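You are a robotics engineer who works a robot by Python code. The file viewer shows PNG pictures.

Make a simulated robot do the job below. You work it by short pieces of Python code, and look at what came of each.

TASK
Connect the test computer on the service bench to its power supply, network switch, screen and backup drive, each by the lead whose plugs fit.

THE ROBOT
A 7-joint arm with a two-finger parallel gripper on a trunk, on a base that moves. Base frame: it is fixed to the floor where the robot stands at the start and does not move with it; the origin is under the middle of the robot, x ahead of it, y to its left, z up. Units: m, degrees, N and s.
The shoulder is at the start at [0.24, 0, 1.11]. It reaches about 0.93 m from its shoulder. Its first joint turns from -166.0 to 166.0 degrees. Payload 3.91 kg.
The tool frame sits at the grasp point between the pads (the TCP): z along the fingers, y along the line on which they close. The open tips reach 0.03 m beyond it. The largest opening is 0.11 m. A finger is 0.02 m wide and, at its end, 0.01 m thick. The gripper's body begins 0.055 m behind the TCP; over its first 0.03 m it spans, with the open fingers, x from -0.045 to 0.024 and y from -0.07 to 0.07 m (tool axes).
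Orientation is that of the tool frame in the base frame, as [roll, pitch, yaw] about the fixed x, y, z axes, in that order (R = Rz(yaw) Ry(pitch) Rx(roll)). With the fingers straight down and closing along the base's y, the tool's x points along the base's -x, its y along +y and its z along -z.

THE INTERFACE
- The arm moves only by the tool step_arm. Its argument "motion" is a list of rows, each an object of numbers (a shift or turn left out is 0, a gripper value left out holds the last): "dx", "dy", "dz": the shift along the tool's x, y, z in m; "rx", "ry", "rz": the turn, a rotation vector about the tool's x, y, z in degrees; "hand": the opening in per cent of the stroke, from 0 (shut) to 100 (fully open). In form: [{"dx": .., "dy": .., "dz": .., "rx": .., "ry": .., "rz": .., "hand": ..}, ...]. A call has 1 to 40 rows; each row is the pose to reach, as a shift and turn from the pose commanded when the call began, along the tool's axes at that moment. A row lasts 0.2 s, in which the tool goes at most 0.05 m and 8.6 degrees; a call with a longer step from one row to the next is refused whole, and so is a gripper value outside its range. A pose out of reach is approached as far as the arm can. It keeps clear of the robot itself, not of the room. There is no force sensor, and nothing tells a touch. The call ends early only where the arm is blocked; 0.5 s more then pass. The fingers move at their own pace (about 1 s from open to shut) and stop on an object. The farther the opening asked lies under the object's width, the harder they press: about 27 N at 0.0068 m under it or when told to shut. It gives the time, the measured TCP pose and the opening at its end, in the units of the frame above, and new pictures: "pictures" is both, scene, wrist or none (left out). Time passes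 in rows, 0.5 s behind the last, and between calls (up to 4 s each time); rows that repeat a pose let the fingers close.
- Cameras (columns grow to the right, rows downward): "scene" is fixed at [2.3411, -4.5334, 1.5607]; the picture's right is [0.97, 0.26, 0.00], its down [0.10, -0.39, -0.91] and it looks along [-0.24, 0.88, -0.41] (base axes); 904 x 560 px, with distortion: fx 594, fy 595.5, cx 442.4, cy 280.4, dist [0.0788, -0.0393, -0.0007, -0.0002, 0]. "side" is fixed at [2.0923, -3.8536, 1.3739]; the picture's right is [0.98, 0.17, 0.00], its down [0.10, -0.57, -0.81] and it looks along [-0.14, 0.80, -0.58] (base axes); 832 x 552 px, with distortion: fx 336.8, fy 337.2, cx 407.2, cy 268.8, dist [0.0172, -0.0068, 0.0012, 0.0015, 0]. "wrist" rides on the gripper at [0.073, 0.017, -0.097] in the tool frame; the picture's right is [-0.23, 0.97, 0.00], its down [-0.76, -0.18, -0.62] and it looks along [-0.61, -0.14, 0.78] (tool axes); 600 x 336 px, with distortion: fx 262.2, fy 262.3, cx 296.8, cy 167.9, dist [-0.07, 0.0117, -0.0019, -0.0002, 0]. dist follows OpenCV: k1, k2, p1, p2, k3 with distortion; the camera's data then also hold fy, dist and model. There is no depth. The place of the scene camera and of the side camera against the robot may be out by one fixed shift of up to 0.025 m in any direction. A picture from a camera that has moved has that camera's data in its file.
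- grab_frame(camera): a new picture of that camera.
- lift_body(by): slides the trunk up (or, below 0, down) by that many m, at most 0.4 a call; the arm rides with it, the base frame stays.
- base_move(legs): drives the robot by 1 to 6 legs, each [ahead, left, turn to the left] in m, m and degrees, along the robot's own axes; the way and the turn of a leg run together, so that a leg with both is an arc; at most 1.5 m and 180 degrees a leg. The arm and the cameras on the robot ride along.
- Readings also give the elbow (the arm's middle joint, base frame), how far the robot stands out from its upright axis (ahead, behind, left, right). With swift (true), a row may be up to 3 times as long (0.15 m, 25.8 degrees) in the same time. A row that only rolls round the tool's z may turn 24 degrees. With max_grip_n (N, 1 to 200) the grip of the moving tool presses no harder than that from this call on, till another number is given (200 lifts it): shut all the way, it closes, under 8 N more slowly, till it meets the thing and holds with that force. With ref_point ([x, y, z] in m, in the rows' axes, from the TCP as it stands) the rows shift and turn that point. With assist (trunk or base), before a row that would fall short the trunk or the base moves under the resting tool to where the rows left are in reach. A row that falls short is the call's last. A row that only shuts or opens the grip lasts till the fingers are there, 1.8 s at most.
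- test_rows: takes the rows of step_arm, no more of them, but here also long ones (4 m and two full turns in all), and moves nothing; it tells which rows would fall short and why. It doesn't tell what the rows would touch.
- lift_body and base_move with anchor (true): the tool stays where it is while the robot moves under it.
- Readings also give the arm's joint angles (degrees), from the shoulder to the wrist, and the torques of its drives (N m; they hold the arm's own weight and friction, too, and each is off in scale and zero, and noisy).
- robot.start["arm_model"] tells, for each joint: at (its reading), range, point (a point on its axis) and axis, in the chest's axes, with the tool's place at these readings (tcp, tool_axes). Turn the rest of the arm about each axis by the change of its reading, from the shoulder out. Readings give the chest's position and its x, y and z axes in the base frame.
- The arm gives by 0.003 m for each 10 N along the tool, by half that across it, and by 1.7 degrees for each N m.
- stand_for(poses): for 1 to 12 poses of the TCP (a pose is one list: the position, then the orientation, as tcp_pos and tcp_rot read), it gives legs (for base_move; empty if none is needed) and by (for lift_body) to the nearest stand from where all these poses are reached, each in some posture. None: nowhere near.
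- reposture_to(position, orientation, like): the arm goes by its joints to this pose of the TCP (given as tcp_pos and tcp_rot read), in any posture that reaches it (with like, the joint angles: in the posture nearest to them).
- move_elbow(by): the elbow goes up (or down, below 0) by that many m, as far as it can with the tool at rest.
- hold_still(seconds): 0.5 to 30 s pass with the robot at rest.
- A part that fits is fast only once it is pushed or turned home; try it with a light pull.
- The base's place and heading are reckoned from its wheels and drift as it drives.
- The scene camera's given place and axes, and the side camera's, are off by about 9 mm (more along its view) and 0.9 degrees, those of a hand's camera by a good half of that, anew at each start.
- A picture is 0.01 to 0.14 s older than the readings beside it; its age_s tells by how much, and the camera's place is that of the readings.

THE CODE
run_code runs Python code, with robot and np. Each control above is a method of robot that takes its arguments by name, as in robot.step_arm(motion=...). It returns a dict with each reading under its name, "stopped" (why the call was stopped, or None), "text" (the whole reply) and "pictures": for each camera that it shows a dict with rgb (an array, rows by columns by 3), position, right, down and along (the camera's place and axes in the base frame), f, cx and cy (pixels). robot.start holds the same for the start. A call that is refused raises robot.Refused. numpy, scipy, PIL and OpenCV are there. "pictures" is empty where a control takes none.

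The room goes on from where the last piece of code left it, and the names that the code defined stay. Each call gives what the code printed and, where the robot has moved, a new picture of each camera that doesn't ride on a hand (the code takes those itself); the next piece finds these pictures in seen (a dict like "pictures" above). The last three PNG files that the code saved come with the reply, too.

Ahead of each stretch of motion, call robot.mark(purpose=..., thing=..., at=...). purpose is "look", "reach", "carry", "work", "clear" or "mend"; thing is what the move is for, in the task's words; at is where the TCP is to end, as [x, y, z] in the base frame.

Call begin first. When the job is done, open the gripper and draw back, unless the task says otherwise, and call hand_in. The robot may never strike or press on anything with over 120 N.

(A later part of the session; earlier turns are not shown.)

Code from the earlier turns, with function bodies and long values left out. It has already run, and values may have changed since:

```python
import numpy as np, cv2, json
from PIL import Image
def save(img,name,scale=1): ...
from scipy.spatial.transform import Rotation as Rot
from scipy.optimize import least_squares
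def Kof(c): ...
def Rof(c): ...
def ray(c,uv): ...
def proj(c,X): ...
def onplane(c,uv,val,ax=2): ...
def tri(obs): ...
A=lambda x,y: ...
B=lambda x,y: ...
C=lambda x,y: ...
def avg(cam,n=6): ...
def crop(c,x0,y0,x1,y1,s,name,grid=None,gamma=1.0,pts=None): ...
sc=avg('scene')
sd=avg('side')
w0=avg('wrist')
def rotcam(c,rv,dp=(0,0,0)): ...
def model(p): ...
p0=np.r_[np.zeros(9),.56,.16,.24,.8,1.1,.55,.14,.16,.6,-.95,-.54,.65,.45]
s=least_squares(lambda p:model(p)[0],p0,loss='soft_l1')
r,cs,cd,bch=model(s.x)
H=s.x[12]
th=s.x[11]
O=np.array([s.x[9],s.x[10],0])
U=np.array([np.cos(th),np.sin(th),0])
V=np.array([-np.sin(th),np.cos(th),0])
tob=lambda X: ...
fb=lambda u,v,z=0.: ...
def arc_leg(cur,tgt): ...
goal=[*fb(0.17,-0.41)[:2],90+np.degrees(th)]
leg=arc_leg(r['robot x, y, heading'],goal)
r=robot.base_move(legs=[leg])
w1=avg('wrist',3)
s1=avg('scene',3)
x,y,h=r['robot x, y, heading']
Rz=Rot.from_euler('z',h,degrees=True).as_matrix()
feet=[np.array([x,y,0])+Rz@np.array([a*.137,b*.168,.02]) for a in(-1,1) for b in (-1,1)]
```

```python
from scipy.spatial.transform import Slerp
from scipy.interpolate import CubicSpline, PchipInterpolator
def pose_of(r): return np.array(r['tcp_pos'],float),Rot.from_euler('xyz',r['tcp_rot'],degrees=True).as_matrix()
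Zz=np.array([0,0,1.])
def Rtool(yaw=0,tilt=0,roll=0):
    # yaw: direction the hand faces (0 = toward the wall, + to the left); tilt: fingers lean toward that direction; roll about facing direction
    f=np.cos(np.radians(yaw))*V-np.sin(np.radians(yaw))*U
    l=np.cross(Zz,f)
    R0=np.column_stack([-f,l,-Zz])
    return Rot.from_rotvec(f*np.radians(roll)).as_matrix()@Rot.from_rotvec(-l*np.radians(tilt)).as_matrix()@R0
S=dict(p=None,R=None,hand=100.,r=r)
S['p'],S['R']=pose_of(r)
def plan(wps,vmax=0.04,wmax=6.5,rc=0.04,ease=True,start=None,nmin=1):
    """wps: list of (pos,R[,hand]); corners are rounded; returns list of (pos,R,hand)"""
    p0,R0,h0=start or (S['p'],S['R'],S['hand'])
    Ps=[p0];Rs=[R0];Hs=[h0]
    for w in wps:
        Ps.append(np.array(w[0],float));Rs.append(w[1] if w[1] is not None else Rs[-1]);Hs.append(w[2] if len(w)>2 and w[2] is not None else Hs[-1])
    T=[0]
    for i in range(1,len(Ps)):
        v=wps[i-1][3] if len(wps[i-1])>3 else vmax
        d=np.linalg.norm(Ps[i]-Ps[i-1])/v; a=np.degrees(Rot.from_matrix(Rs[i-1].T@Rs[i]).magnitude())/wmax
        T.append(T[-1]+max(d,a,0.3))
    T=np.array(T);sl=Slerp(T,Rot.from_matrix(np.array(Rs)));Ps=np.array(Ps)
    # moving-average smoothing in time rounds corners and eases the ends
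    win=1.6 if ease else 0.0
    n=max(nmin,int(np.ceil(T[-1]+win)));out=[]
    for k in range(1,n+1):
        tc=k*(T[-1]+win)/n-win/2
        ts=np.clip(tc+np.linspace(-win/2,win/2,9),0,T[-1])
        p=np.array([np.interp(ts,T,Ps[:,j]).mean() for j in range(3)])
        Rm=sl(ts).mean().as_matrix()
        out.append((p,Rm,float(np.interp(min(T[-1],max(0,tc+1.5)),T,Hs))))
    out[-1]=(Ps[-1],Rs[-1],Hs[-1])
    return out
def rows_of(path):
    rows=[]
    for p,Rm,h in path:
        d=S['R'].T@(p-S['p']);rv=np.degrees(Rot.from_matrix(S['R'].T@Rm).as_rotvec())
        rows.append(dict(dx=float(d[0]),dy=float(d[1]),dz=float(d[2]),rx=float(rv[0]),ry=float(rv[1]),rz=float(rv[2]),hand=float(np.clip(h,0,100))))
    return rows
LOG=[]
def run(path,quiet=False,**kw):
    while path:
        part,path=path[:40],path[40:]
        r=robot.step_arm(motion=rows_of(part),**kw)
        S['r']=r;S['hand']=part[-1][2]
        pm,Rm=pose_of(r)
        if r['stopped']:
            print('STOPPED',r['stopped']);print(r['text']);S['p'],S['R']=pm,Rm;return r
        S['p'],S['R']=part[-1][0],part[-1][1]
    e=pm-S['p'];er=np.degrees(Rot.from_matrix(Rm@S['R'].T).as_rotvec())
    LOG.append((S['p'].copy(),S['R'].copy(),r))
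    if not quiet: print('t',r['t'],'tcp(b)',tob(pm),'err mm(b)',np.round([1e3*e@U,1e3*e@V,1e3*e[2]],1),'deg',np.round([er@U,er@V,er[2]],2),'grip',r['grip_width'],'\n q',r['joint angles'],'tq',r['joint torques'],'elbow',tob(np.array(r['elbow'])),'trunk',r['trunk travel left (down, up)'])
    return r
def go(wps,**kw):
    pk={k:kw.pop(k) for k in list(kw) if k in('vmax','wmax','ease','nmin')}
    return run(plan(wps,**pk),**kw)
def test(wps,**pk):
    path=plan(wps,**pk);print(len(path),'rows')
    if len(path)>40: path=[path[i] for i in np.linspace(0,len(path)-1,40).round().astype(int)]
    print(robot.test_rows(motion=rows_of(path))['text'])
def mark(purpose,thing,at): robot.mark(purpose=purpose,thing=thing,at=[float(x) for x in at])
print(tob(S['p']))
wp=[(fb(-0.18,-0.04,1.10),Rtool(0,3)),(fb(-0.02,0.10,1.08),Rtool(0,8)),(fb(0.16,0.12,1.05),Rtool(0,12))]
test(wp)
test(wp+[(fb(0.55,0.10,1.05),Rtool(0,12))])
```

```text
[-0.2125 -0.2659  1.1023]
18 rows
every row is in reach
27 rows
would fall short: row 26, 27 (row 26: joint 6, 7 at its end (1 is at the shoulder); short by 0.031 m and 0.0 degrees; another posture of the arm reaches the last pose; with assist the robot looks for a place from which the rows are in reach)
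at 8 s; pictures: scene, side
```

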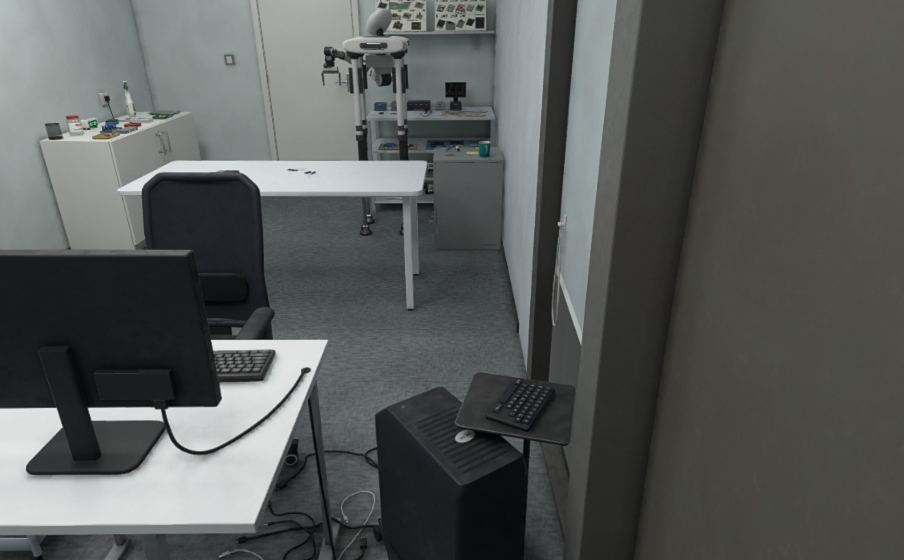

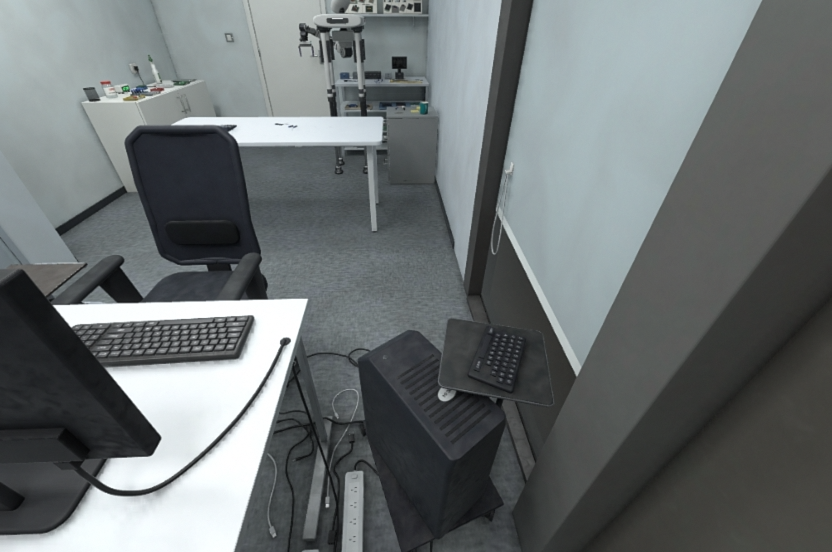

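```python
AM=robot.start['arm_model']
q_at=np.array(AM['at']);Q_rng=np.array(AM['range']);AP=np.array(AM['point']);AX=np.array(AM['axis']);AX/=np.linalg.norm(AX,axis=1)[:,None]
T0=np.array(AM['tcp']);RT0=np.array(AM['tool_axes']).T
def fk_chest(q):
    Rm=np.eye(3);t=np.zeros(3);pts=[];axs=[]
    for i in range(7):
        pts.append(Rm@AP[i]+t);axs.append(Rm@AX[i])
        Ri=Rot.from_rotvec(AX[i]*np.radians(q[i]-q_at[i])).as_matrix()
        t=t+Rm@(AP[i]-Ri@AP[i]);Rm=Rm@Ri
    return Rm@T0+t,Rm@RT0,np.array(pts),np.array(axs)
def chest(r=None):
    r=r or S['r'];M=np.array(r['chest axes']).T;u,_,vt=np.linalg.svd(M);return np.array(r['chest position']),u@vt
def fk(q,ch=None):
    c,Rc=ch or chest();p,Rm,pts,axs=fk_chest(q);return c+Rc@p,Rc@Rm,c+pts@Rc.T,axs@Rc.T
print(fk(S['r']['joint angles'])[0],S['r']['tcp_pos']);print(fk_chest(np.zeros(7)))
def ik(p,Rm,q0,ch=None,wpost=0.02,qref=None):
    qref=q0 if qref is None else qref
    def f(q):
        a,b,_,_=fk(q,ch);return np.r_[(a-p)*1000,np.degrees(Rot.from_matrix(b@Rm.T).as_rotvec())*3,wpost*(q-qref)]
    s=least_squares(f,np.clip(q0,Q_rng[:,0]+.01,Q_rng[:,1]-.01),bounds=(Q_rng[:,0],Q_rng[:,1]),max_nfev=60)
    return s.x,np.linalg.norm(s.fun[:6])
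fam={'R':[20,90,-90,90,-90,80,-120],'Rflip':[20,90,-90,90,90,-80,40],'L':[-20,90,90,90,90,80,120],'Lflip':[-20,90,90,90,-90,-80,-40]}
keys={'sockL':(fb(.08,.35,.84),Rtool(0,25)),'sockPC':(fb(.42,.35,.84),Rtool(0,25)),'sockR':(fb(.74,.35,.84),Rtool(0,25)),
 'yel':(fb(.65,.17,.815),Rtool(90,25)),'yel70':(fb(.65,.3,.815),Rtool(80,25)),'blue':(fb(.5,.27,.815),Rtool(0,25)),'blkL':(fb(.11,.22,.815),Rtool(90,25)),'blkR':(fb(.11,.22,.815),Rtool(-90,25)),'blk0':(fb(.11,.22,.815),Rtool(0,25)),'over':(fb(.45,.1,1.02),Rtool(0,15))}
for fn,q0 in fam.items():
    print(fn)
    for k,(p,Rm) in keys.items():
        q,e=ik(p,Rm,np.array(q0,float));print('  ',k,q.round(),round(e,1),'elbow',tob(fk(q)[2][3]).round(2))
```

```text
[ 0.4225 -0.1353  1.1023] [0.4217, -0.136, 1.1023]
(array([ 0.1   , -0.0001, -0.925 ]), array([[-1.    ,  0.    ,  0.0001],
       [ 0.    ,  1.    , -0.0001],
       [-0.0001, -0.0001, -1.    ]]), array([[ 0.1   ,  0.    ,  0.1   ],
       [ 0.1   ,  0.    ,  0.    ],
       [ 0.1   , -0.    , -0.108 ],
       [ 0.1353, -0.    , -0.36  ],
       [ 0.0999, -0.    , -0.4752],
       [ 0.0999, -0.0001, -0.72  ],
       [ 0.1   , -0.0001, -0.79  ]]), array([[ 0.    ,  0.    , -1.    ],
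       [ 0.    , -1.    ,  0.    ],
       [ 0.    , -0.0001, -1.    ],
       [-0.    , -1.    ,  0.0001],
       [ 0.0001, -0.0001, -1.    ],
       [-0.0001, -1.    ,  0.0001],
       [ 0.0001, -0.0001, -1.    ]]))
R
   sockL [  47.   88. -102.  115. -121.   73. -104.] 0.0 elbow [0.4  0.11 1.09]
   sockPC [  83.   89. -102.  103. -104.   56. -154.] 0.0 elbow [ 0.52 -0.08  1.1 ]
   sockR [  79.   97. -119.   66.  -90.   35. -172.] 71.3 elbow [ 0.51 -0.06  1.14]
   yel [  91.  112. -147.   82. -164.  -45. -167.] 111.5 elbow [ 0.51 -0.14  1.22]
   yel70 [  75.  100. -147.   55. -164.  -59. -146.] 99.1 elbow [ 0.5  -0.04  1.14]
   blue [  97.   89. -105.  105. -101.   51. -167.] 0.0 elbow [ 0.53 -0.17  1.09]
   blkL [  44.  124. -140.  131. -114.    5. -172.] 34.7 elbow [0.36 0.08 1.29]
   blkR [  40.   89. -107.  119. -103.  101.   -8.] 0.0 elbow [0.36 0.14 1.09]
   blk0 [  60.   86. -110.  138. -133.   78.  -93.] 0.0 elbow [0.45 0.05 1.07]
   over [ 114.   80.  -66.  130.  -87.  101. -165.] 0.0 elbow [ 0.51 -0.27  1.06]
Rflip
   sockL [ 48.  84. -99. 115.  56. -77.  73.] 0.0 elbow [0.4  0.11 1.07]
   sockPC [  83.   87. -100.  103.   74.  -58.   25.] 0.0 elbow [ 0.52 -0.08  1.08]
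   sockR [ 65.  81. -80.  21.  96. -68. -47.] 0.1 elbow [0.47 0.02 1.06]
   yel [  89.   77.  -85.   55.   98. -100. -121.] 0.0 elbow [ 0.52 -0.11  1.03]
   yel70 [  59.   81.  -81.   11.   99.  -96. -126.] 6.5 elbow [0.45 0.06 1.06]
   blue [  97.   87. -104.  105.   78.  -53.   12.] 0.0 elbow [ 0.53 -0.17  1.08]
   blkL [  69.   80. -103.  124.   89.  -64.  -36.] 0.0 elbow [ 0.48 -0.    1.04]
   blkR [  41.   85. -104.  119.   75. -105.  171.] 0.0 elbow [0.37 0.13 1.07]
   blk0 [  62.   80. -108.  138.   45.  -82.   83.] 0.0 elbow [0.46 0.04 1.04]
   over [ 114.   80.  -66.  130.   94. -100.   15.] 0.0 elbow [ 0.51 -0.27  1.06]
L
   sockL [-67.  90. 103. 115. 116.  62. 125.] 0.0 elbow [-0.16  0.    1.1 ]
   sockPC [-19.  87. 100. 103. 120.  79.  92.] 0.0 elbow [0.07 0.18 1.09]
   sockR [ 44.  85. 101.  21. 105.  71. 111.] 0.1 elbow [0.43 0.07 1.07]
   yel [ 33.  85. 100.  55.  90. 104.   2.] 0.0 elbow [0.39 0.12 1.07]
   yel70 [ 47.  83. 105.  11.  93.  97.  42.] 6.5 elbow [0.45 0.06 1.06]
   blue [ -8.  84. 102. 105. 124.  84.  79.] 0.0 elbow [0.14 0.19 1.07]
   blkL [-56.  88. 107. 124. 110. 101.  21.] 0.0 elbow [-0.12  0.06  1.09]
   blkR [-53. 124. 147. 121. 164. -20. 136.] 36.2 elbow [-0.08  0.03  1.29]
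   blk0 [-77.  89. 111. 138. 131.  66. 110.] 0.0 elbow [-0.18 -0.06  1.09]
   over [-14. 110.  80. 130.  82.  91.  64.] 0.0 elbow [0.11 0.17 1.24]
Lflip
   sockL [-68.  86. 100. 115. -62. -66. -52.] 0.0 elbow [-0.16 -0.    1.08]
   sockPC [-20.  84.  97. 103. -57. -82. -86.] 0.0 elbow [0.07 0.18 1.07]
   sockR [ 44.  85. 101.  21. -75. -72. -69.] 0.1 elbow [0.43 0.07 1.07]
   yel [  35.   73.   77.   52.  -67. -115. -172.] 7.4 elbow [0.39 0.11 1.01]
   yel70 [  47.   82.   99.   11.  -81.  -98. -137.] 6.5 elbow [0.45 0.06 1.06]
   blue [ -8.  80.  99. 105. -53. -88. -98.] 0.0 elbow [0.14 0.19 1.04]
   blkL [ -57.   82.  104.  124.  -66. -106. -156.] 0.0 elbow [-0.12  0.05  1.05]
   blkR [-81.  77. 100. 119. -94. -72.  55.] 0.0 elbow [-0.18 -0.08  1.03]
   blk0 [-79.  84. 109. 138. -49. -71. -65.] 0.0 elbow [-0.18 -0.07  1.06]
   over [ -14.  112.   81.  130.  -99.  -89. -115.] 0.0 elbow [0.11 0.17 1.25]
at 8 s; pictures: none, as the robot has not moved
```

```python
def eul(Rm): return [float(x) for x in Rot.from_matrix(Rm).as_euler('xyz',degrees=True)]
pT,RT=fb(.38,.11,1.03),Rtool(5,12)
q,e=ik(pT,RT,np.array([100,85,-70,130,90,-95,25.]));print(q.round(),e,tob(fk(q)[2][3]))
mark('look','leads and sockets on the service bench',pT)
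try:
    r=robot.reposture_to(position=[float(x) for x in pT],orientation=eul(RT),like=[float(x) for x in q])
    print(r['text']);S['r']=r
    if not r['stopped']: S['p'],S['R']=pT,RT
    print(pT,eul(RT))
except robot.Refused as ex: print('refused',ex)
def view(c,name,s=2,box=None,gamma=1.0,pts=None,grid=20,lines=None):
    # shown turned by 180 deg; ticks give the true pixel coordinates
    img=c['rgb'];Hh,Ww=img.shape[:2]
    x0,y0,x1,y1=[int(round(v)) for v in (box or (0,0,Ww,Hh))];x0=max(0,x0);y0=max(0,y0);x1=min(Ww,x1);y1=min(Hh,y1)
    a=img[y0:y1,x0:x1].astype(np.float32)
    a=cv2.resize(a,None,fx=s,fy=s,interpolation=cv2.INTER_CUBIC)
    a=(255*np.clip(a/255.,0,1)**gamma).astype(np.uint8)
    a=np.ascontiguousarray(a[::-1,::-1])
    f=lambda x,y:((x1-0.5-x)*s-.5,(y1-0.5-y)*s-.5)
    fi=lambda x,y:tuple(int(round(v)) for v in f(x,y))
    if grid:
        for x in range((x0//grid+1)*grid,x1,grid):
            X=fi(x,0)[0];cv2.line(a,(X,0),(X,8),(255,255,0),1);cv2.putText(a,str(x),(X-12,20),0,0.4,(255,255,0),1)
        for y in range((y0//grid+1)*grid,y1,grid):
            Y=fi(0,y)[1];cv2.line(a,(0,Y),(8,Y),(255,255,0),1);cv2.putText(a,str(y),(10,Y+4),0,0.4,(255,255,0),1)
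    if pts is not None:
        for p in np.atleast_2d(pts): cv2.drawMarker(a,fi(*p),(255,0,0),cv2.MARKER_CROSS,9,1)
    for L in lines or []:
        col=(0,255,0)
        if isinstance(L,tuple): L,col=L
        cv2.polylines(a,[np.array([[np.array(f(*p))*16] for p in L]).round().astype(np.int32)],False,col,1,cv2.LINE_AA,4)
    if name: Image.fromarray(a).save(name)
    print(name,'px = (%.1f - X/%g, %.1f - Y/%g)'%(x1-.5,s,y1-.5,s))
    return a
VW={}
def shot(name,n=8):
    c=avg('wrist',n);c['cmd']=(S['p'].copy(),S['R'].copy());c['meas']=pose_of(S['r']);c['q']=S['r']['joint angles'];VW[name]=c;return c
c=shot('o1');view(c,'c.png',2.5)
```

```text
[ 108.   85.  -65.  135.   99. -100.   23.] 0.0015534889775417192 [ 0.5193 -0.2384  1.0931]
t: 15.7
tcp_pos: [0.9152, 0.3615, 1.031]
tcp_rot: [-179.8, 12.2, -72.3]
grip_width: 0.1098
joint angles: [106.9, 83.1, -63.8, 135.0, 98.8, -102.4, 24.2]
joint torques: [-0.62, 9.61, 6.63, -0.39, -0.09, 0.29, 0.09]
elbow: [1.1283, 0.0573, 1.0802]
trunk travel left (down, up): [-0.625, 0.057]
robot x, y, heading: [0.8263, -0.1852, 104.5]
stands out: [0.543, 0.34, 0.34, 0.417]
chest position: [0.7938, -0.0509, 1.1091]
chest axes: [[-0.2436, 0.9699, 0.0001], [-0.9699, -0.2436, 0.0], [0.0, -0.0001, 1.0]]
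[0.9157 0.3624 1.03  ] [180.0, 11.999999999999991, -72.13824083257487]
c.png px = (599.5 - X/2.5, 335.5 - Y/2.5)
at 16 s; pictures: scene, side, c.png
```

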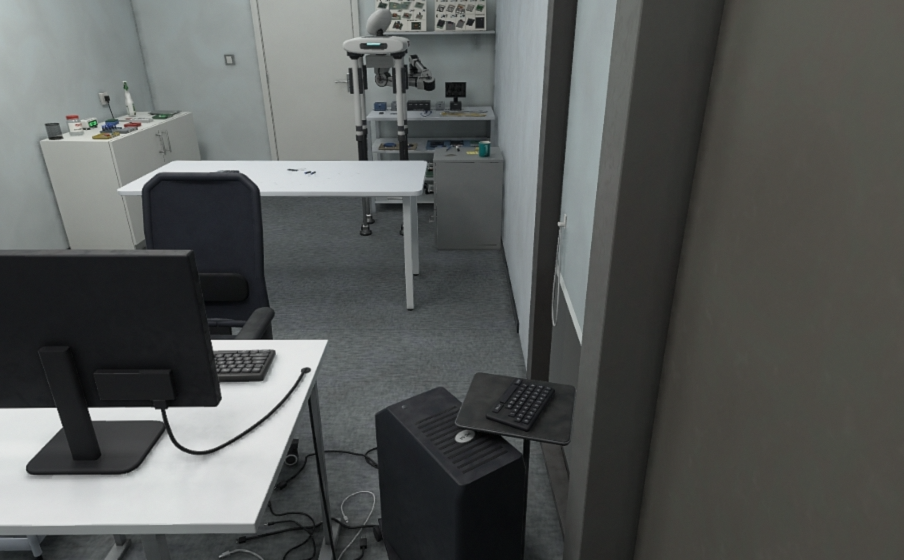

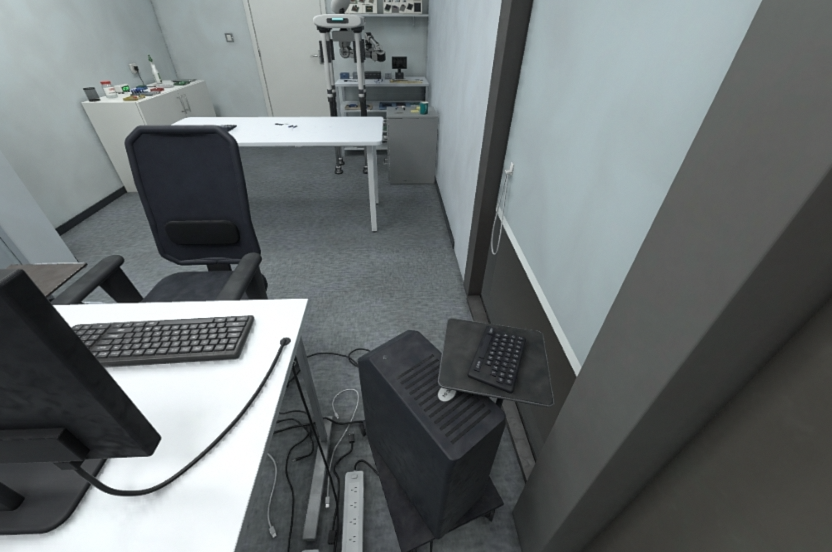

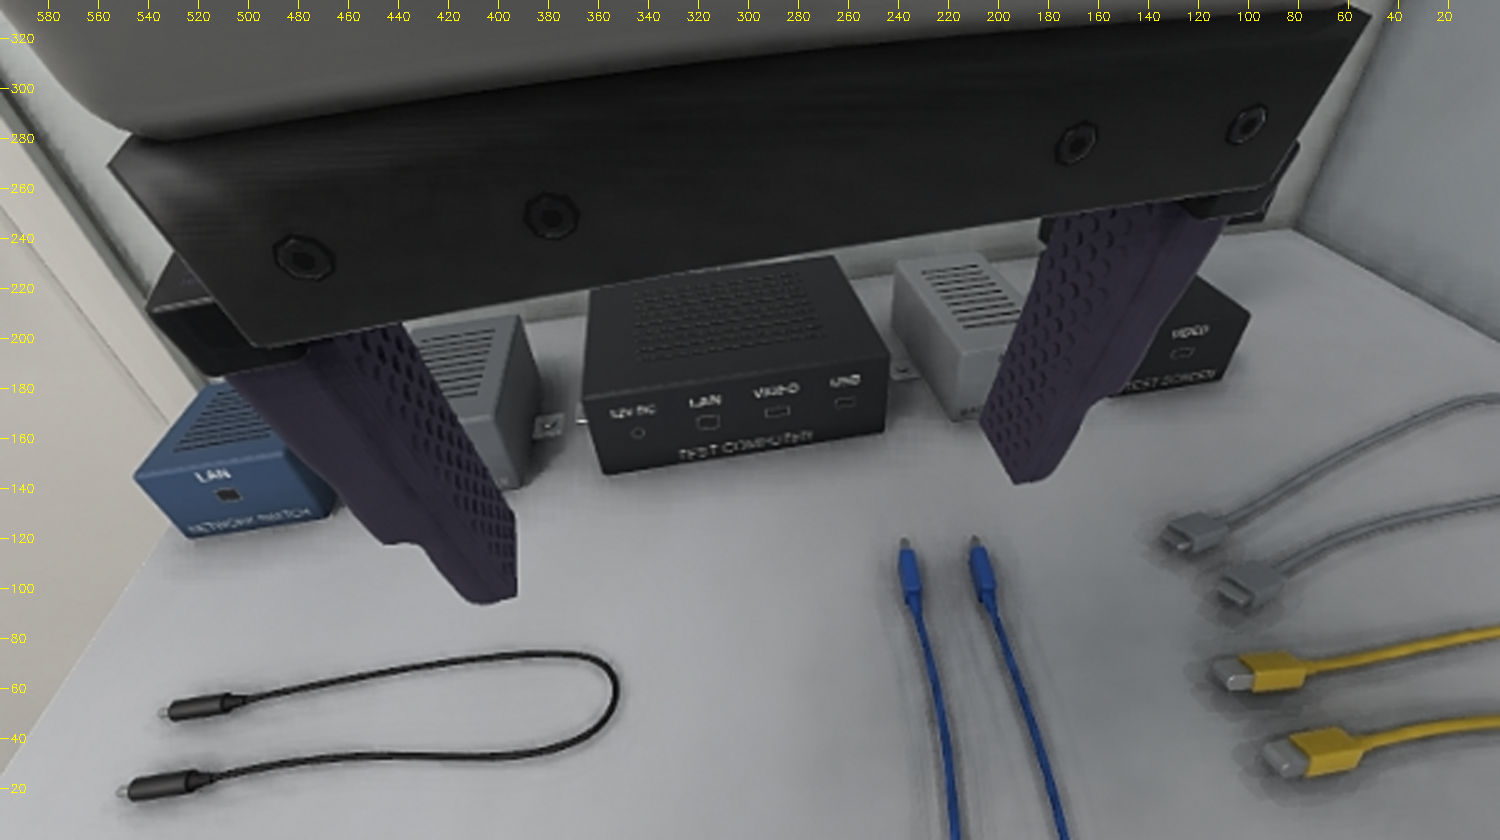

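```python
c=shot('o1',24)
view(c,'a.png',9,(230,135,380,210),gamma=.6,grid=10)
view(c,'b.png',9,(40,10,150,140),gamma=.9,grid=10)
view(c,'c.png',12,(180,70,260,130),gamma=.8,grid=10)
for n,uv in dict(pcL=(358,146),pcR=(245.5,163),swL=(523.5,120),swR=(467,129),scrR=(111,183),blk1=(519,52),blk2=(535,21),bl1=(236,107),bl2=(207,108),g1=(121,124),g2=(100,103),y1=(88,67),y2=(70,35),cornerBR=(83,244),edgeL=(560,72),edgeL2=(595,30)).items():
    print(n,tob(onplane(c,uv,H)))
```

```text
a.png px = (379.5 - X/9, 209.5 - Y/9)
b.png px = (149.5 - X/9, 139.5 - Y/9)
c.png px = (259.5 - X/12, 129.5 - Y/12)
pcL [0.2981 0.3507 0.7982]
pcR [0.4988 0.3568 0.7982]
swL [0.0175 0.3393 0.7982]
swR [0.1132 0.3435 0.7982]
scrR [0.7758 0.3638 0.7982]
blk1 [0.0887 0.2103 0.7982]
blk2 [0.0877 0.1709 0.7982]
bl1 [0.4768 0.2354 0.7982]
bl2 [0.5183 0.2294 0.7982]
g1 [0.6594 0.2326 0.7982]
g2 [0.6645 0.1918 0.7982]
y1 [0.6418 0.1397 0.7982]
y2 [0.634  0.1001 0.7982]
cornerBR [1.0539 0.606  0.7982]
edgeL [0.0084 0.2506 0.7982]
edgeL2 [-0.002   0.1925  0.7982]
at 16 s; pictures: a.png, b.png, c.png
```

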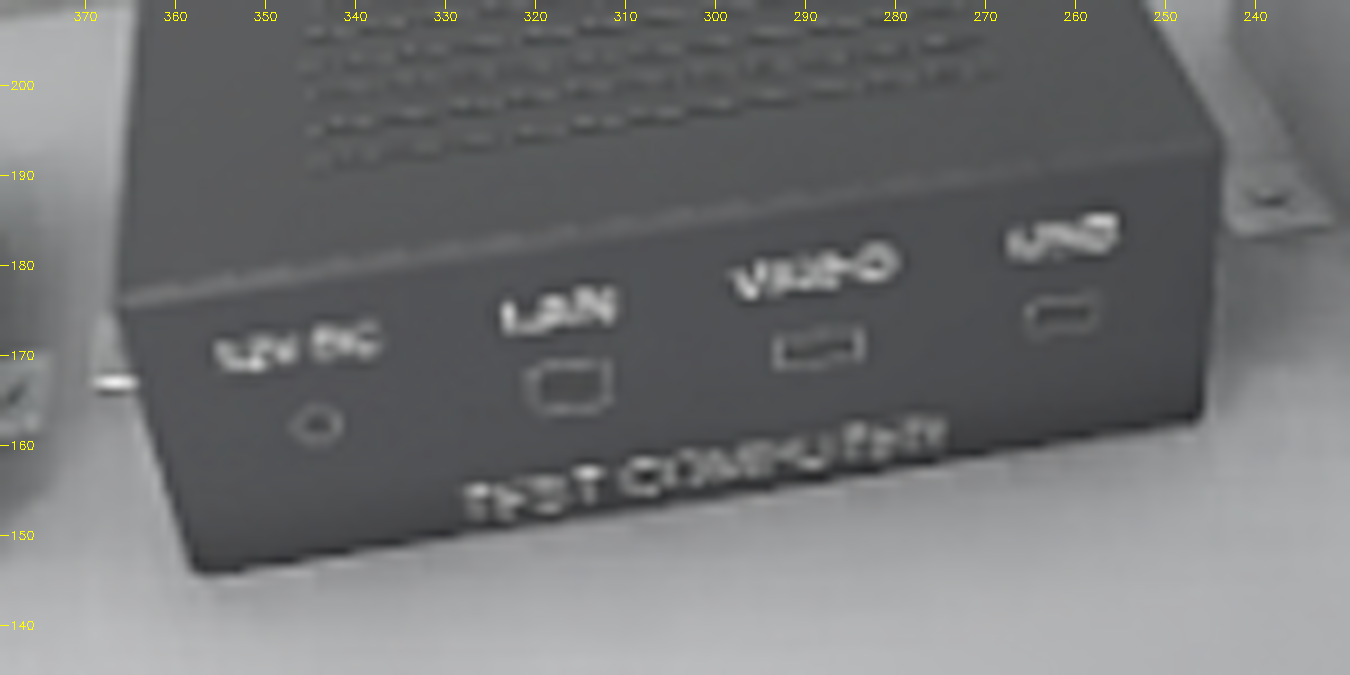

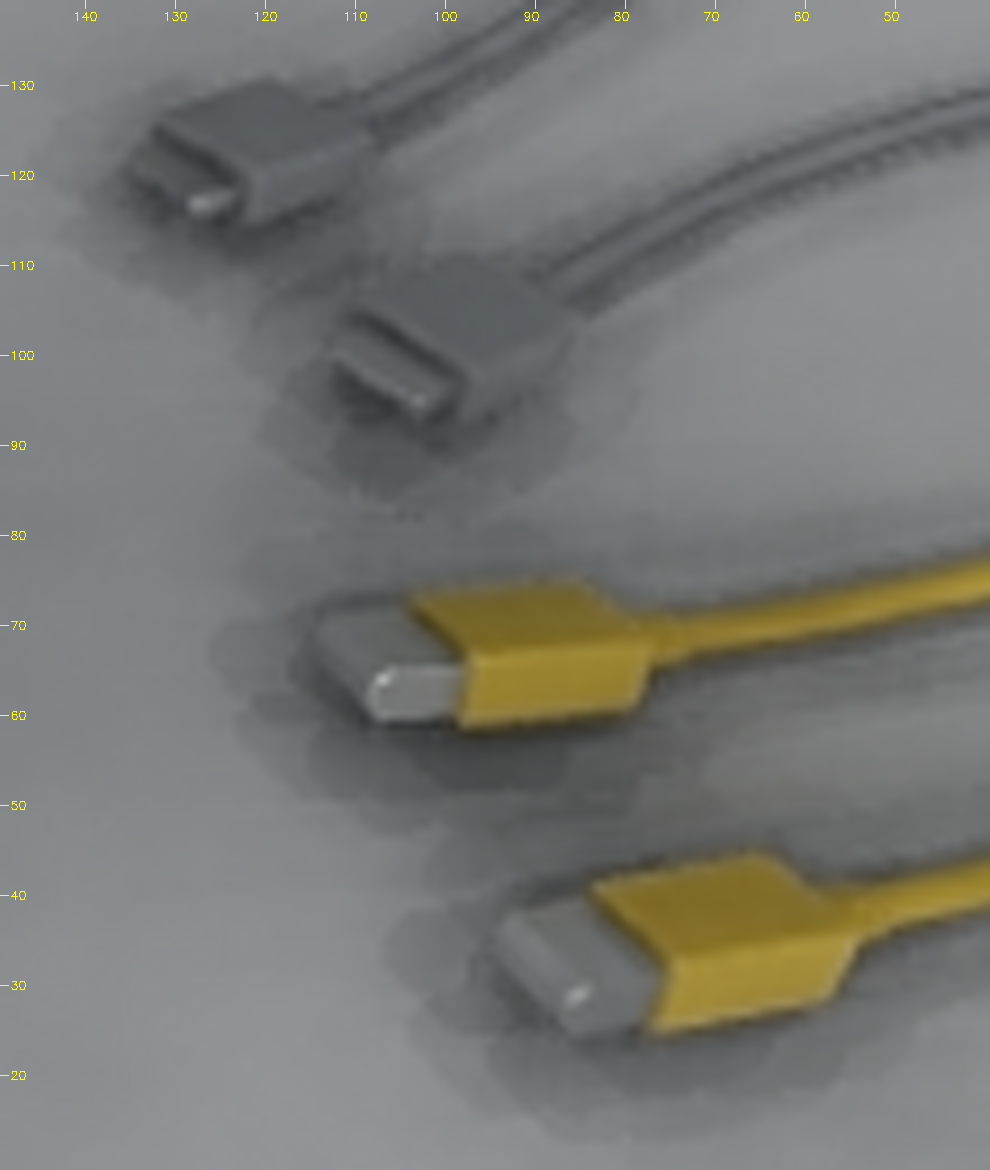

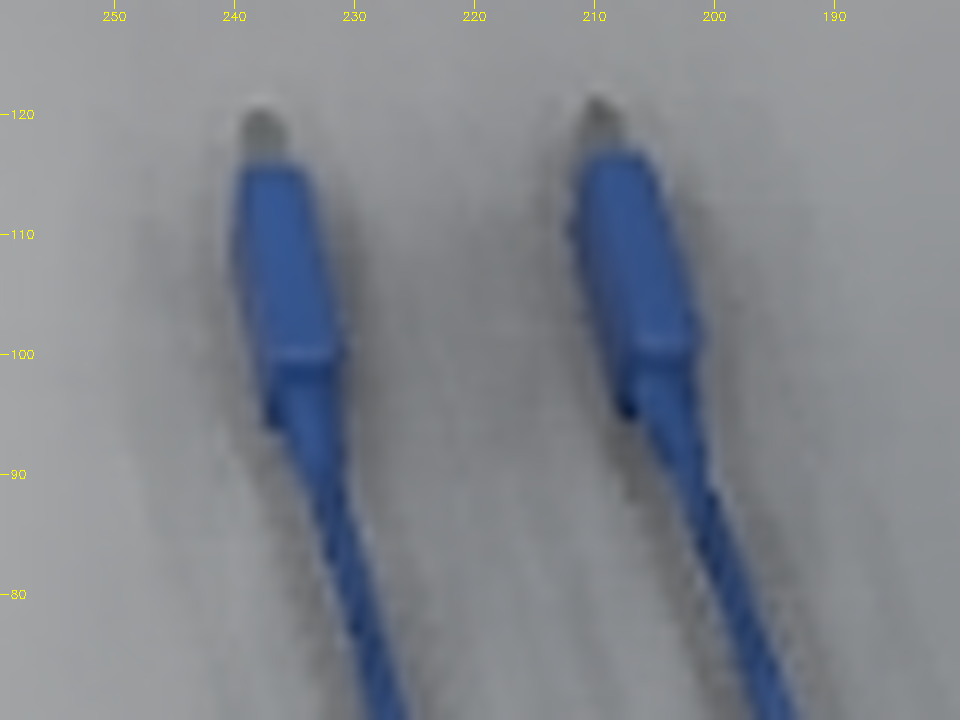

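```python
def cam_in_tool(c,pose):
    p,Rm=pose;return Rm.T@(np.array(c['position'])-p),Rof(c)@Rm
for cc,ps in [(w0,pose_of(robot.start)),(c,c['meas']),(c,c['cmd'])]:
    t,Rc=cam_in_tool(cc,ps);print(t,Rc.ravel())
tN=np.array([.073,.017,-.097]);RN=cam_in_tool(w0,pose_of(robot.start))[1]
ct=dict(c);ct['position']=tN;ct['right'],ct['down'],ct['along']=RN
L=[]
for sy in(-1,1):
    y=sy*.0549
    L.append(proj(ct,[[.01,y,-.04],[.01,y,0],[.01,y,.03],[-.01,y,.03],[-.01,y,0],[-.01,y,-.04]]))
view(c,'a.png',8,(380,80,520,220),gamma=.6,grid=10,lines=L)
view(c,'b.png',8,(90,130,230,270),gamma=.6,grid=10,lines=L)
view(c,'c.png',10,(480,0,570,70),gamma=.6,grid=10)
```

```text
[ 0.072   0.015  -0.0973] [-0.2257  0.9742 -0.0017 -0.7618 -0.1776 -0.623  -0.6073 -0.1393  0.7822]
[ 0.0742  0.016  -0.0961] [-0.2286  0.9735 -0.0002 -0.7633 -0.1794 -0.6206 -0.6042 -0.1418  0.7841]
[ 0.075   0.0173 -0.0969] [-0.2313  0.9729  0.003  -0.7607 -0.1789 -0.624  -0.6065 -0.1466  0.7814]
a.png px = (519.5 - X/8, 219.5 - Y/8)
b.png px = (229.5 - X/8, 269.5 - Y/8)
c.png px = (569.5 - X/10, 69.5 - Y/10)
at 16 s; pictures: a.png, b.png, c.png
```

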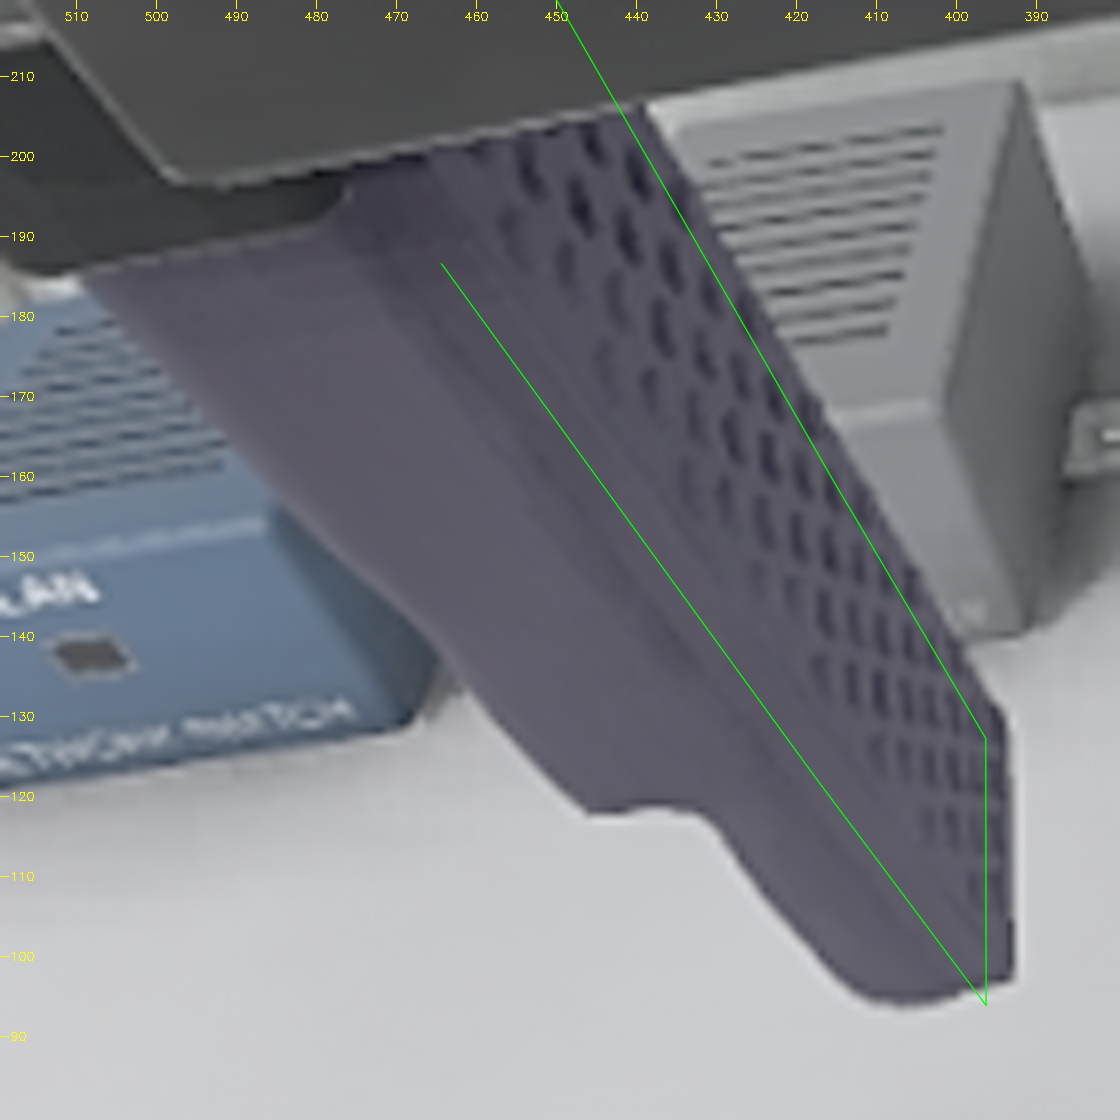

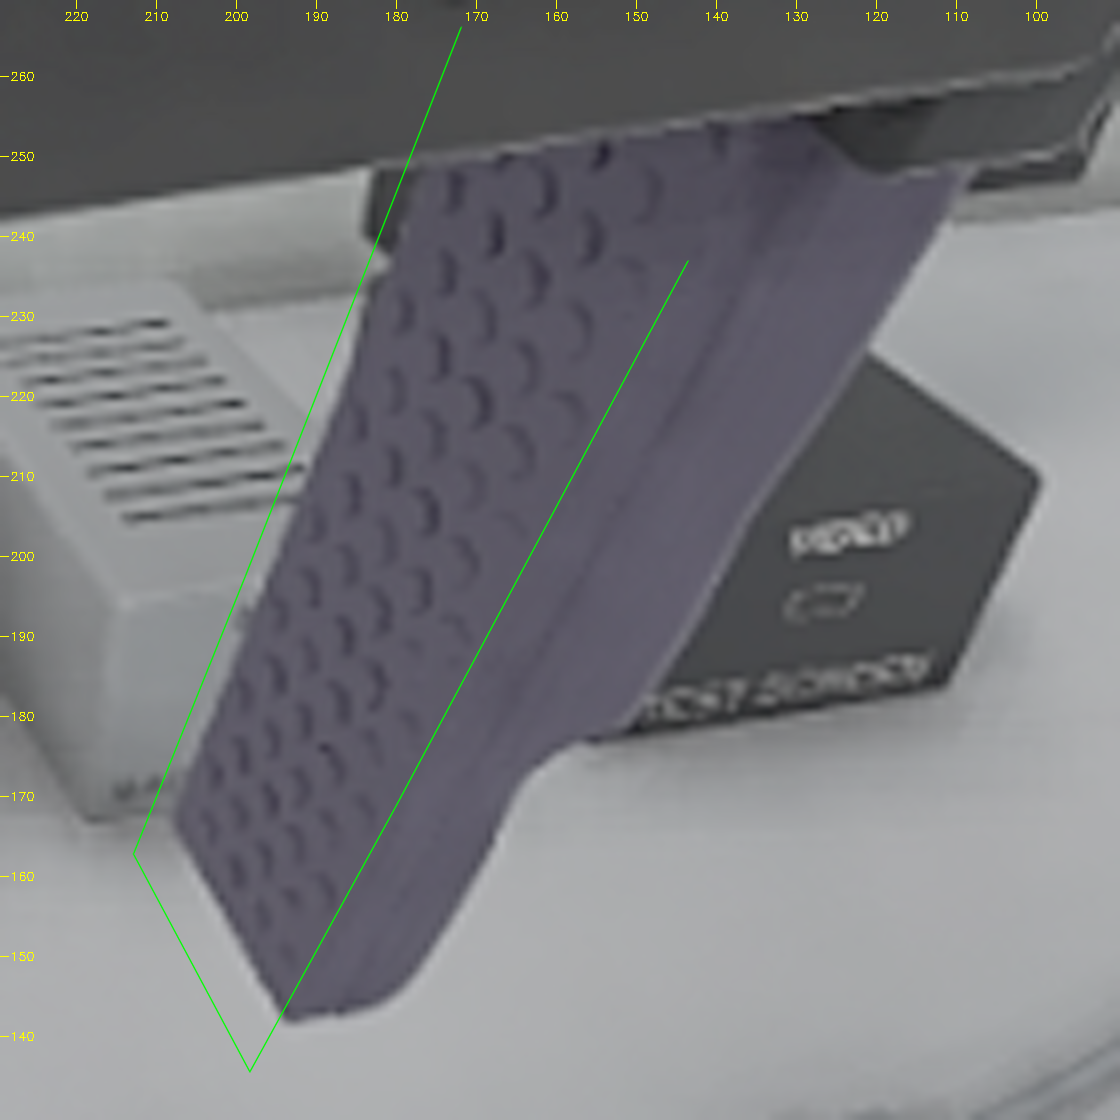

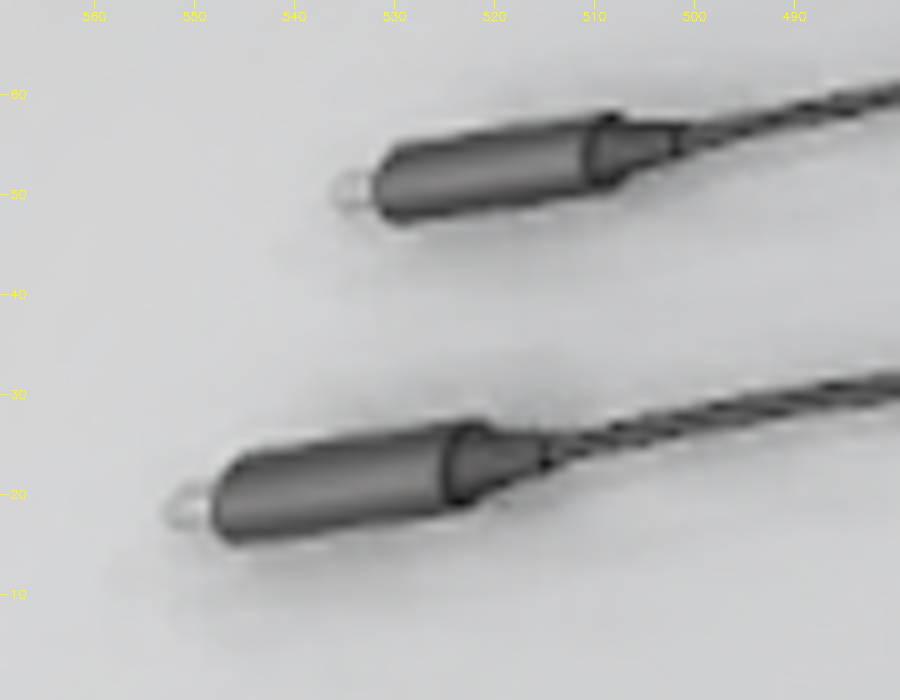

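```python
from scipy.ndimage import map_coordinates, gaussian_filter
KW=Kof(w0);DW=np.array(w0['dist'],float)
def pj(Y):
    Y=np.atleast_2d(Y);x=Y[:,0]/Y[:,2];y=Y[:,1]/Y[:,2];r2=x*x+y*y;k=1+DW[0]*r2+DW[1]*r2*r2
    xd=x*k+2*DW[2]*x*y+DW[3]*(r2+2*x*x);yd=y*k+DW[2]*(r2+2*y*y)+2*DW[3]*x*y
    return np.c_[KW[0,0]*xd+KW[0,2],KW[1,1]*yd+KW[1,2]]
def edge_pts(img,p0,p1,n=20,rng=3.,sign=0,ch=None):
    """sub-pixel edge points near the segment p0-p1 (pixels)"""
    im=img.astype(float);p0=np.array(p0,float);p1=np.array(p1,float)
    d=(p1-p0)/np.linalg.norm(p1-p0);nr=np.array([-d[1],d[0]]);ss=np.arange(-rng-1,rng+1.01,.1);out=[]
    for t in np.linspace(0,1,n):
        q=p0+(p1-p0)*t
        pr=np.array([np.mean([map_coordinates(im[...,k],[q[1]+ss*nr[1]+a*d[1],q[0]+ss*nr[0]+a*d[0]],order=1,mode='nearest') for a in(-.7,0,.7)],0) for k in range(3)])
        g=gaussian_filter(pr,(0,5),order=(0,1),mode='nearest')
        gm=np.linalg.norm(g,axis=0) if sign==0 else np.maximum(0,sign*g.mean(0))
        gm[:10]=0;gm[-10:]=0;i=np.argmax(gm)
        if 10<i<len(ss)-11: out.append(q+ss[i]*nr)
    return np.array(out)
def und(uv):
    uv=np.atleast_2d(np.array(uv,float))
    p=cv2.undistortPointsIter(uv[:,None],KW,DW,None,None,(cv2.TERM_CRITERIA_COUNT|cv2.TERM_CRITERIA_EPS,50,1e-10))[:,0]
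    return np.c_[p,np.ones(len(p))]
def line_res(A_,B_,rays):
    n=np.cross(A_,B_);return rays@n/np.linalg.norm(n[:2])*262.2
im=c['rgb']
FE=[]  # finger edges: (opening, sy, kind, rays)
FE.append((.1098,1,'far',und(edge_pts(im,(397,134),(437,203),24,2))))
FE.append((.1098,1,'tip',und(edge_pts(im,(393,100),(393.5,126),12,2))))
FE.append((.1098,-1,'far',und(edge_pts(im,(206,171),(184,226),24,2))))
FE.append((.1098,-1,'tip',und(edge_pts(im,(195.5,145),(206,164),12,2))))
FC=[(.1098,1,(393,97)),(.1098,-1,(193.8,141.7))]
def HE(h): return tN+h[:3],RN@Rot.from_rotvec(h[3:6]).as_matrix().T   # camera position, rows=cam axes, in tool frame
def finger_res(h,fp):
    t,Rc=HE(h);hw,zt,dy=fp;r=[]
    for op,sy,kind,rays in FE:
        y=sy*(op/2+dy)
        a,b=([-hw,y,zt],[-hw,y,-.03]) if kind=='far' else ([-hw,y,zt],[hw,y,zt])
        r.append(line_res(Rc@(a-t),Rc@(b-t),rays)/np.sqrt(len(rays)/3)/.3)
    for op,sy,uv in FC: r.append((pj(Rc@(np.array([hw,sy*(op/2+dy),zt])-t))[0]-uv)/.7)
    return np.concatenate(r+[[(hw-.01)/.0005,(zt-.03)/.0007,dy/.0004]])
s=least_squares(lambda p:np.r_[finger_res(p[:6],p[6:]),p[:3]/.004,p[3:6]/np.radians(.45)],np.r_[np.zeros(6),.01,.03,0],x_scale=1e-3)
print(s.x[:3]*1e3,np.degrees(s.x[3:6]),s.x[6:],s.cost);print(np.sqrt(np.diag(np.linalg.inv(s.jac.T@s.jac)))*1e3)
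he=s.x[:6];fp=s.x[6:]
def campose(p,Rm,h=None):
    t,Rc=HE(he if h is None else h);return p+Rm@t,Rc@Rm.T
def fused(c):
    # mean of commanded pose, TCP reading and the pose implied by the camera data
    Rk=Rof(c).T@RN;pk=np.array(c['position'])-Rk@tN
    return (c['cmd'][0]+c['meas'][0]+pk)/3,Rot.from_matrix(np.array([c['cmd'][1],c['meas'][1],Rk])).mean().as_matrix()
def calcam(c,pose=None):
    c2=dict(c);c2['position'],Rc=campose(*(pose or fused(c)));c2['right'],c2['down'],c2['along']=Rc;return c2
cc=calcam(c)
for n,uv in dict(b1front=(529.7,51),b1rear=(508.8,54.3),b1tip=(535.5,50),b2front=(545.5,19.5),b2rear=(522.5,23),b2tip=(552,18.5)).items(): print(n,tob(onplane(cc,uv,H+.005)))
for n,uv in dict(pcL=(358,146),pcR=(245.5,163),swL=(523.5,120),swR=(467,129),scrR=(111,183),psR=(392,140),bkL=(218.5,167)).items(): print(n,tob(onplane(cc,uv,H)))
```

```text
[0.4042 1.6541 2.0366] [-0.6533 -0.0479  0.5291] [0.0095 0.0299 0.0001] 4.344990458458034
[0.8064 0.6979 1.1595 2.9826 5.3623 3.7845 0.1761 0.6901 0.3838]
b1front [0.0702 0.2115 0.8032]
b1rear [0.0983 0.2122 0.8032]
b1tip [0.0625 0.2112 0.8032]
b2front [0.071  0.1716 0.8032]
b2rear [0.0993 0.1721 0.8032]
b2tip [0.063  0.1715 0.8032]
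pcL [0.2929 0.3518 0.7982]
pcR [0.4922 0.3541 0.7982]
swL [0.0077 0.3456 0.7982]
swR [0.1058 0.3481 0.7982]
scrR [0.7615 0.3558 0.7982]
psR [0.2347 0.3489 0.7982]
bkL [0.5426 0.3544 0.7982]
at 16 s; pictures: none, as the robot has not moved
```

```python
def face(yaw): return np.cos(np.radians(yaw))*V-np.sin(np.radians(yaw))*U
def grasp_pose(front,yaw,tilt,back=0.0055,clear=0.001,Hb=None):
    """front: xy of the plug body's front face; back: gap from it to the finger's front corner"""
    Rm=Rtool(yaw,tilt);f=face(yaw)
    corner=np.array([front[0],front[1],(Hb or H)+clear])-f*(back+.02*np.cos(np.radians(tilt)))
    return corner-Rm@np.array([.01,0,.03]),Rm
hp=lambda mm:mm/110*100
pg,Rg=grasp_pose(fb(.0702,.2115),91.4,15)
ph=pg-Rg[:,2]*0.06
wp=[(ph+np.array([0,0,.03])+U*0.03,Rg,hp(36)),(ph,Rg,hp(36))]
test(wp)
mark('reach','black power lead, first plug',pg)
r=go(wp)
c=shot('k1h');view(c,'c.png',2.5)
```

```text
16 rows
every row is in reach
t 19.4 tcp(b) [0.11   0.214  0.8897] err mm(b) [1.4 1.6 0.9] deg [-0.29 -0.01  0.32] grip 0.0364 
 q [64.5, 77.0, -87.8, 127.5, 88.0, -86.6, -28.0] tq [1.19, 9.72, 8.35, 1.81, 0.11, 0.32, 0.06] elbow [0.4644 0.0253 1.0328] trunk [-0.625, 0.057]
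c.png px = (599.5 - X/2.5, 335.5 - Y/2.5)
at 19 s; pictures: scene, side, c.png
```

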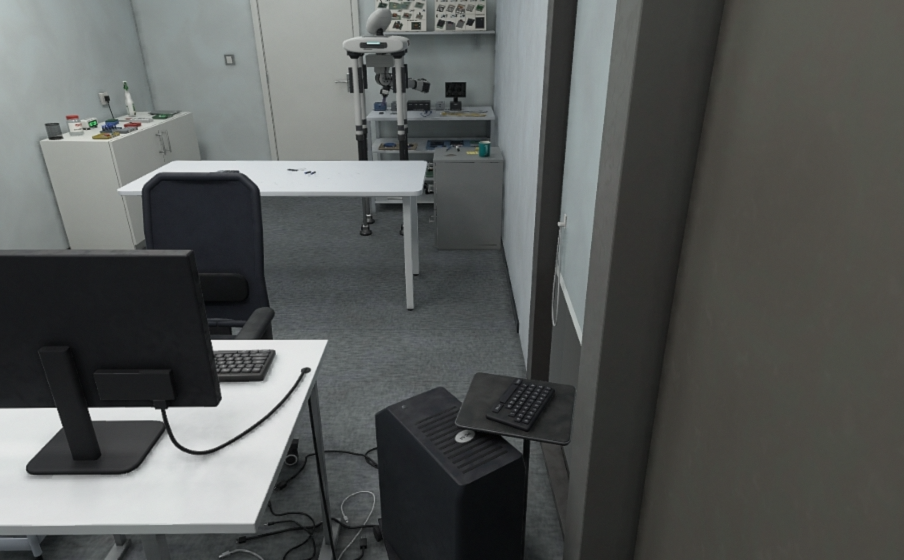

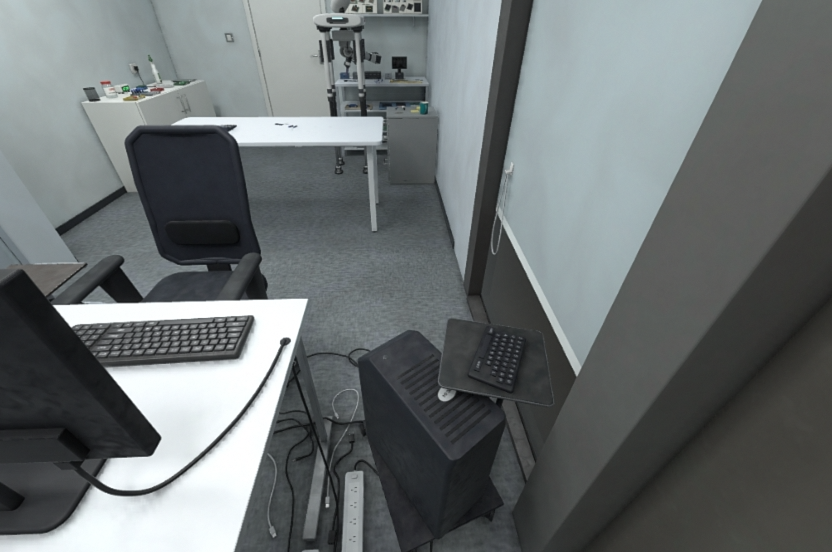

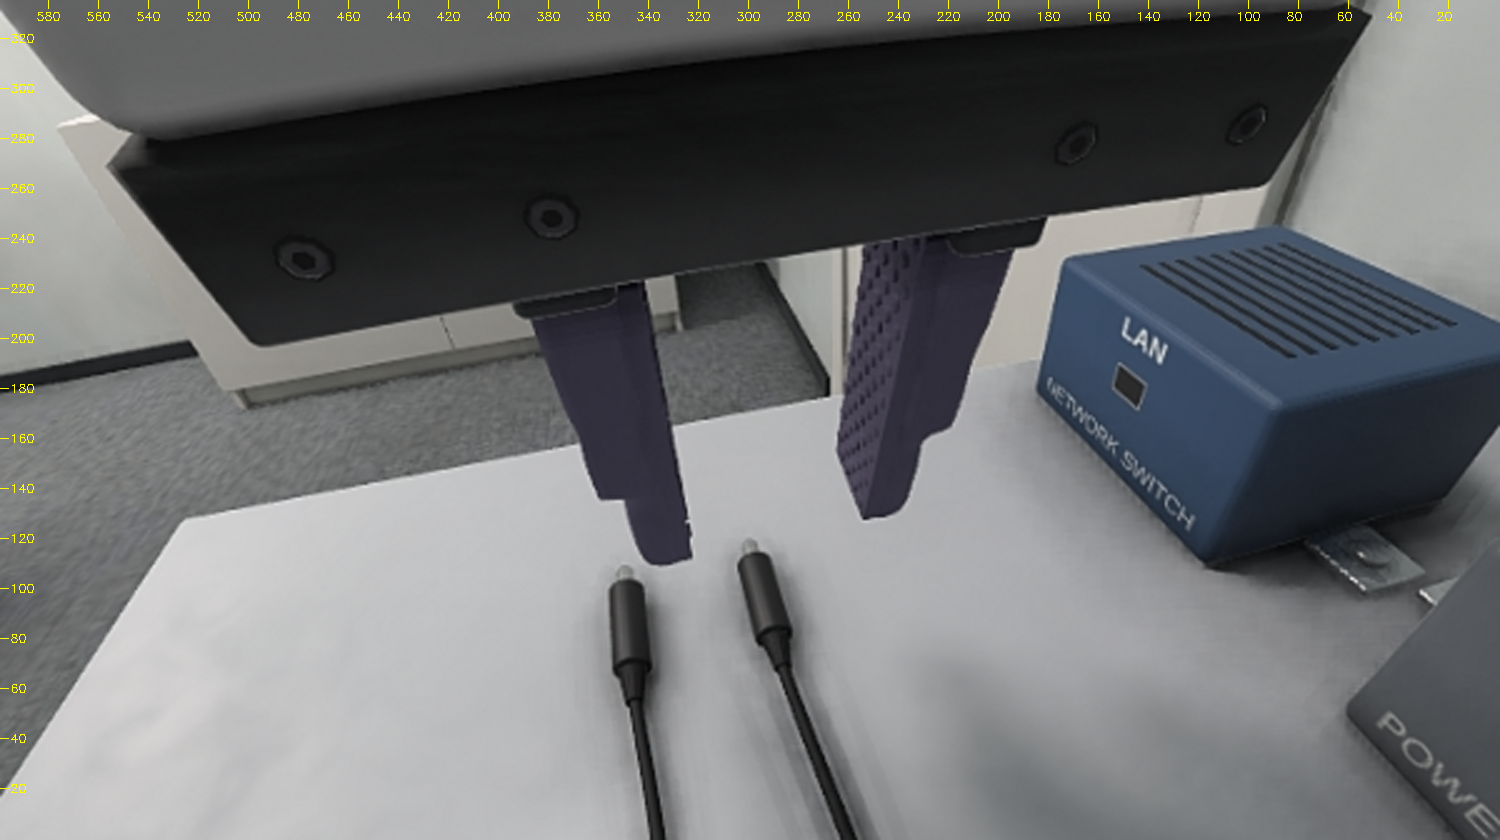

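```python
view(c,'a.png',10,(235,45,375,165),gamma=.7,grid=10)
view(c,'b.png',7,(0,85,200,250),gamma=.7,grid=10)
view(VW['o1'],'c.png',12,(455,112,555,190),gamma=.7,grid=10)
```

```text
a.png px = (374.5 - X/10, 164.5 - Y/10)
b.png px = (199.5 - X/7, 249.5 - Y/7)
c.png px = (554.5 - X/12, 189.5 - Y/12)
at 19 s; pictures: a.png, b.png, c.png
```

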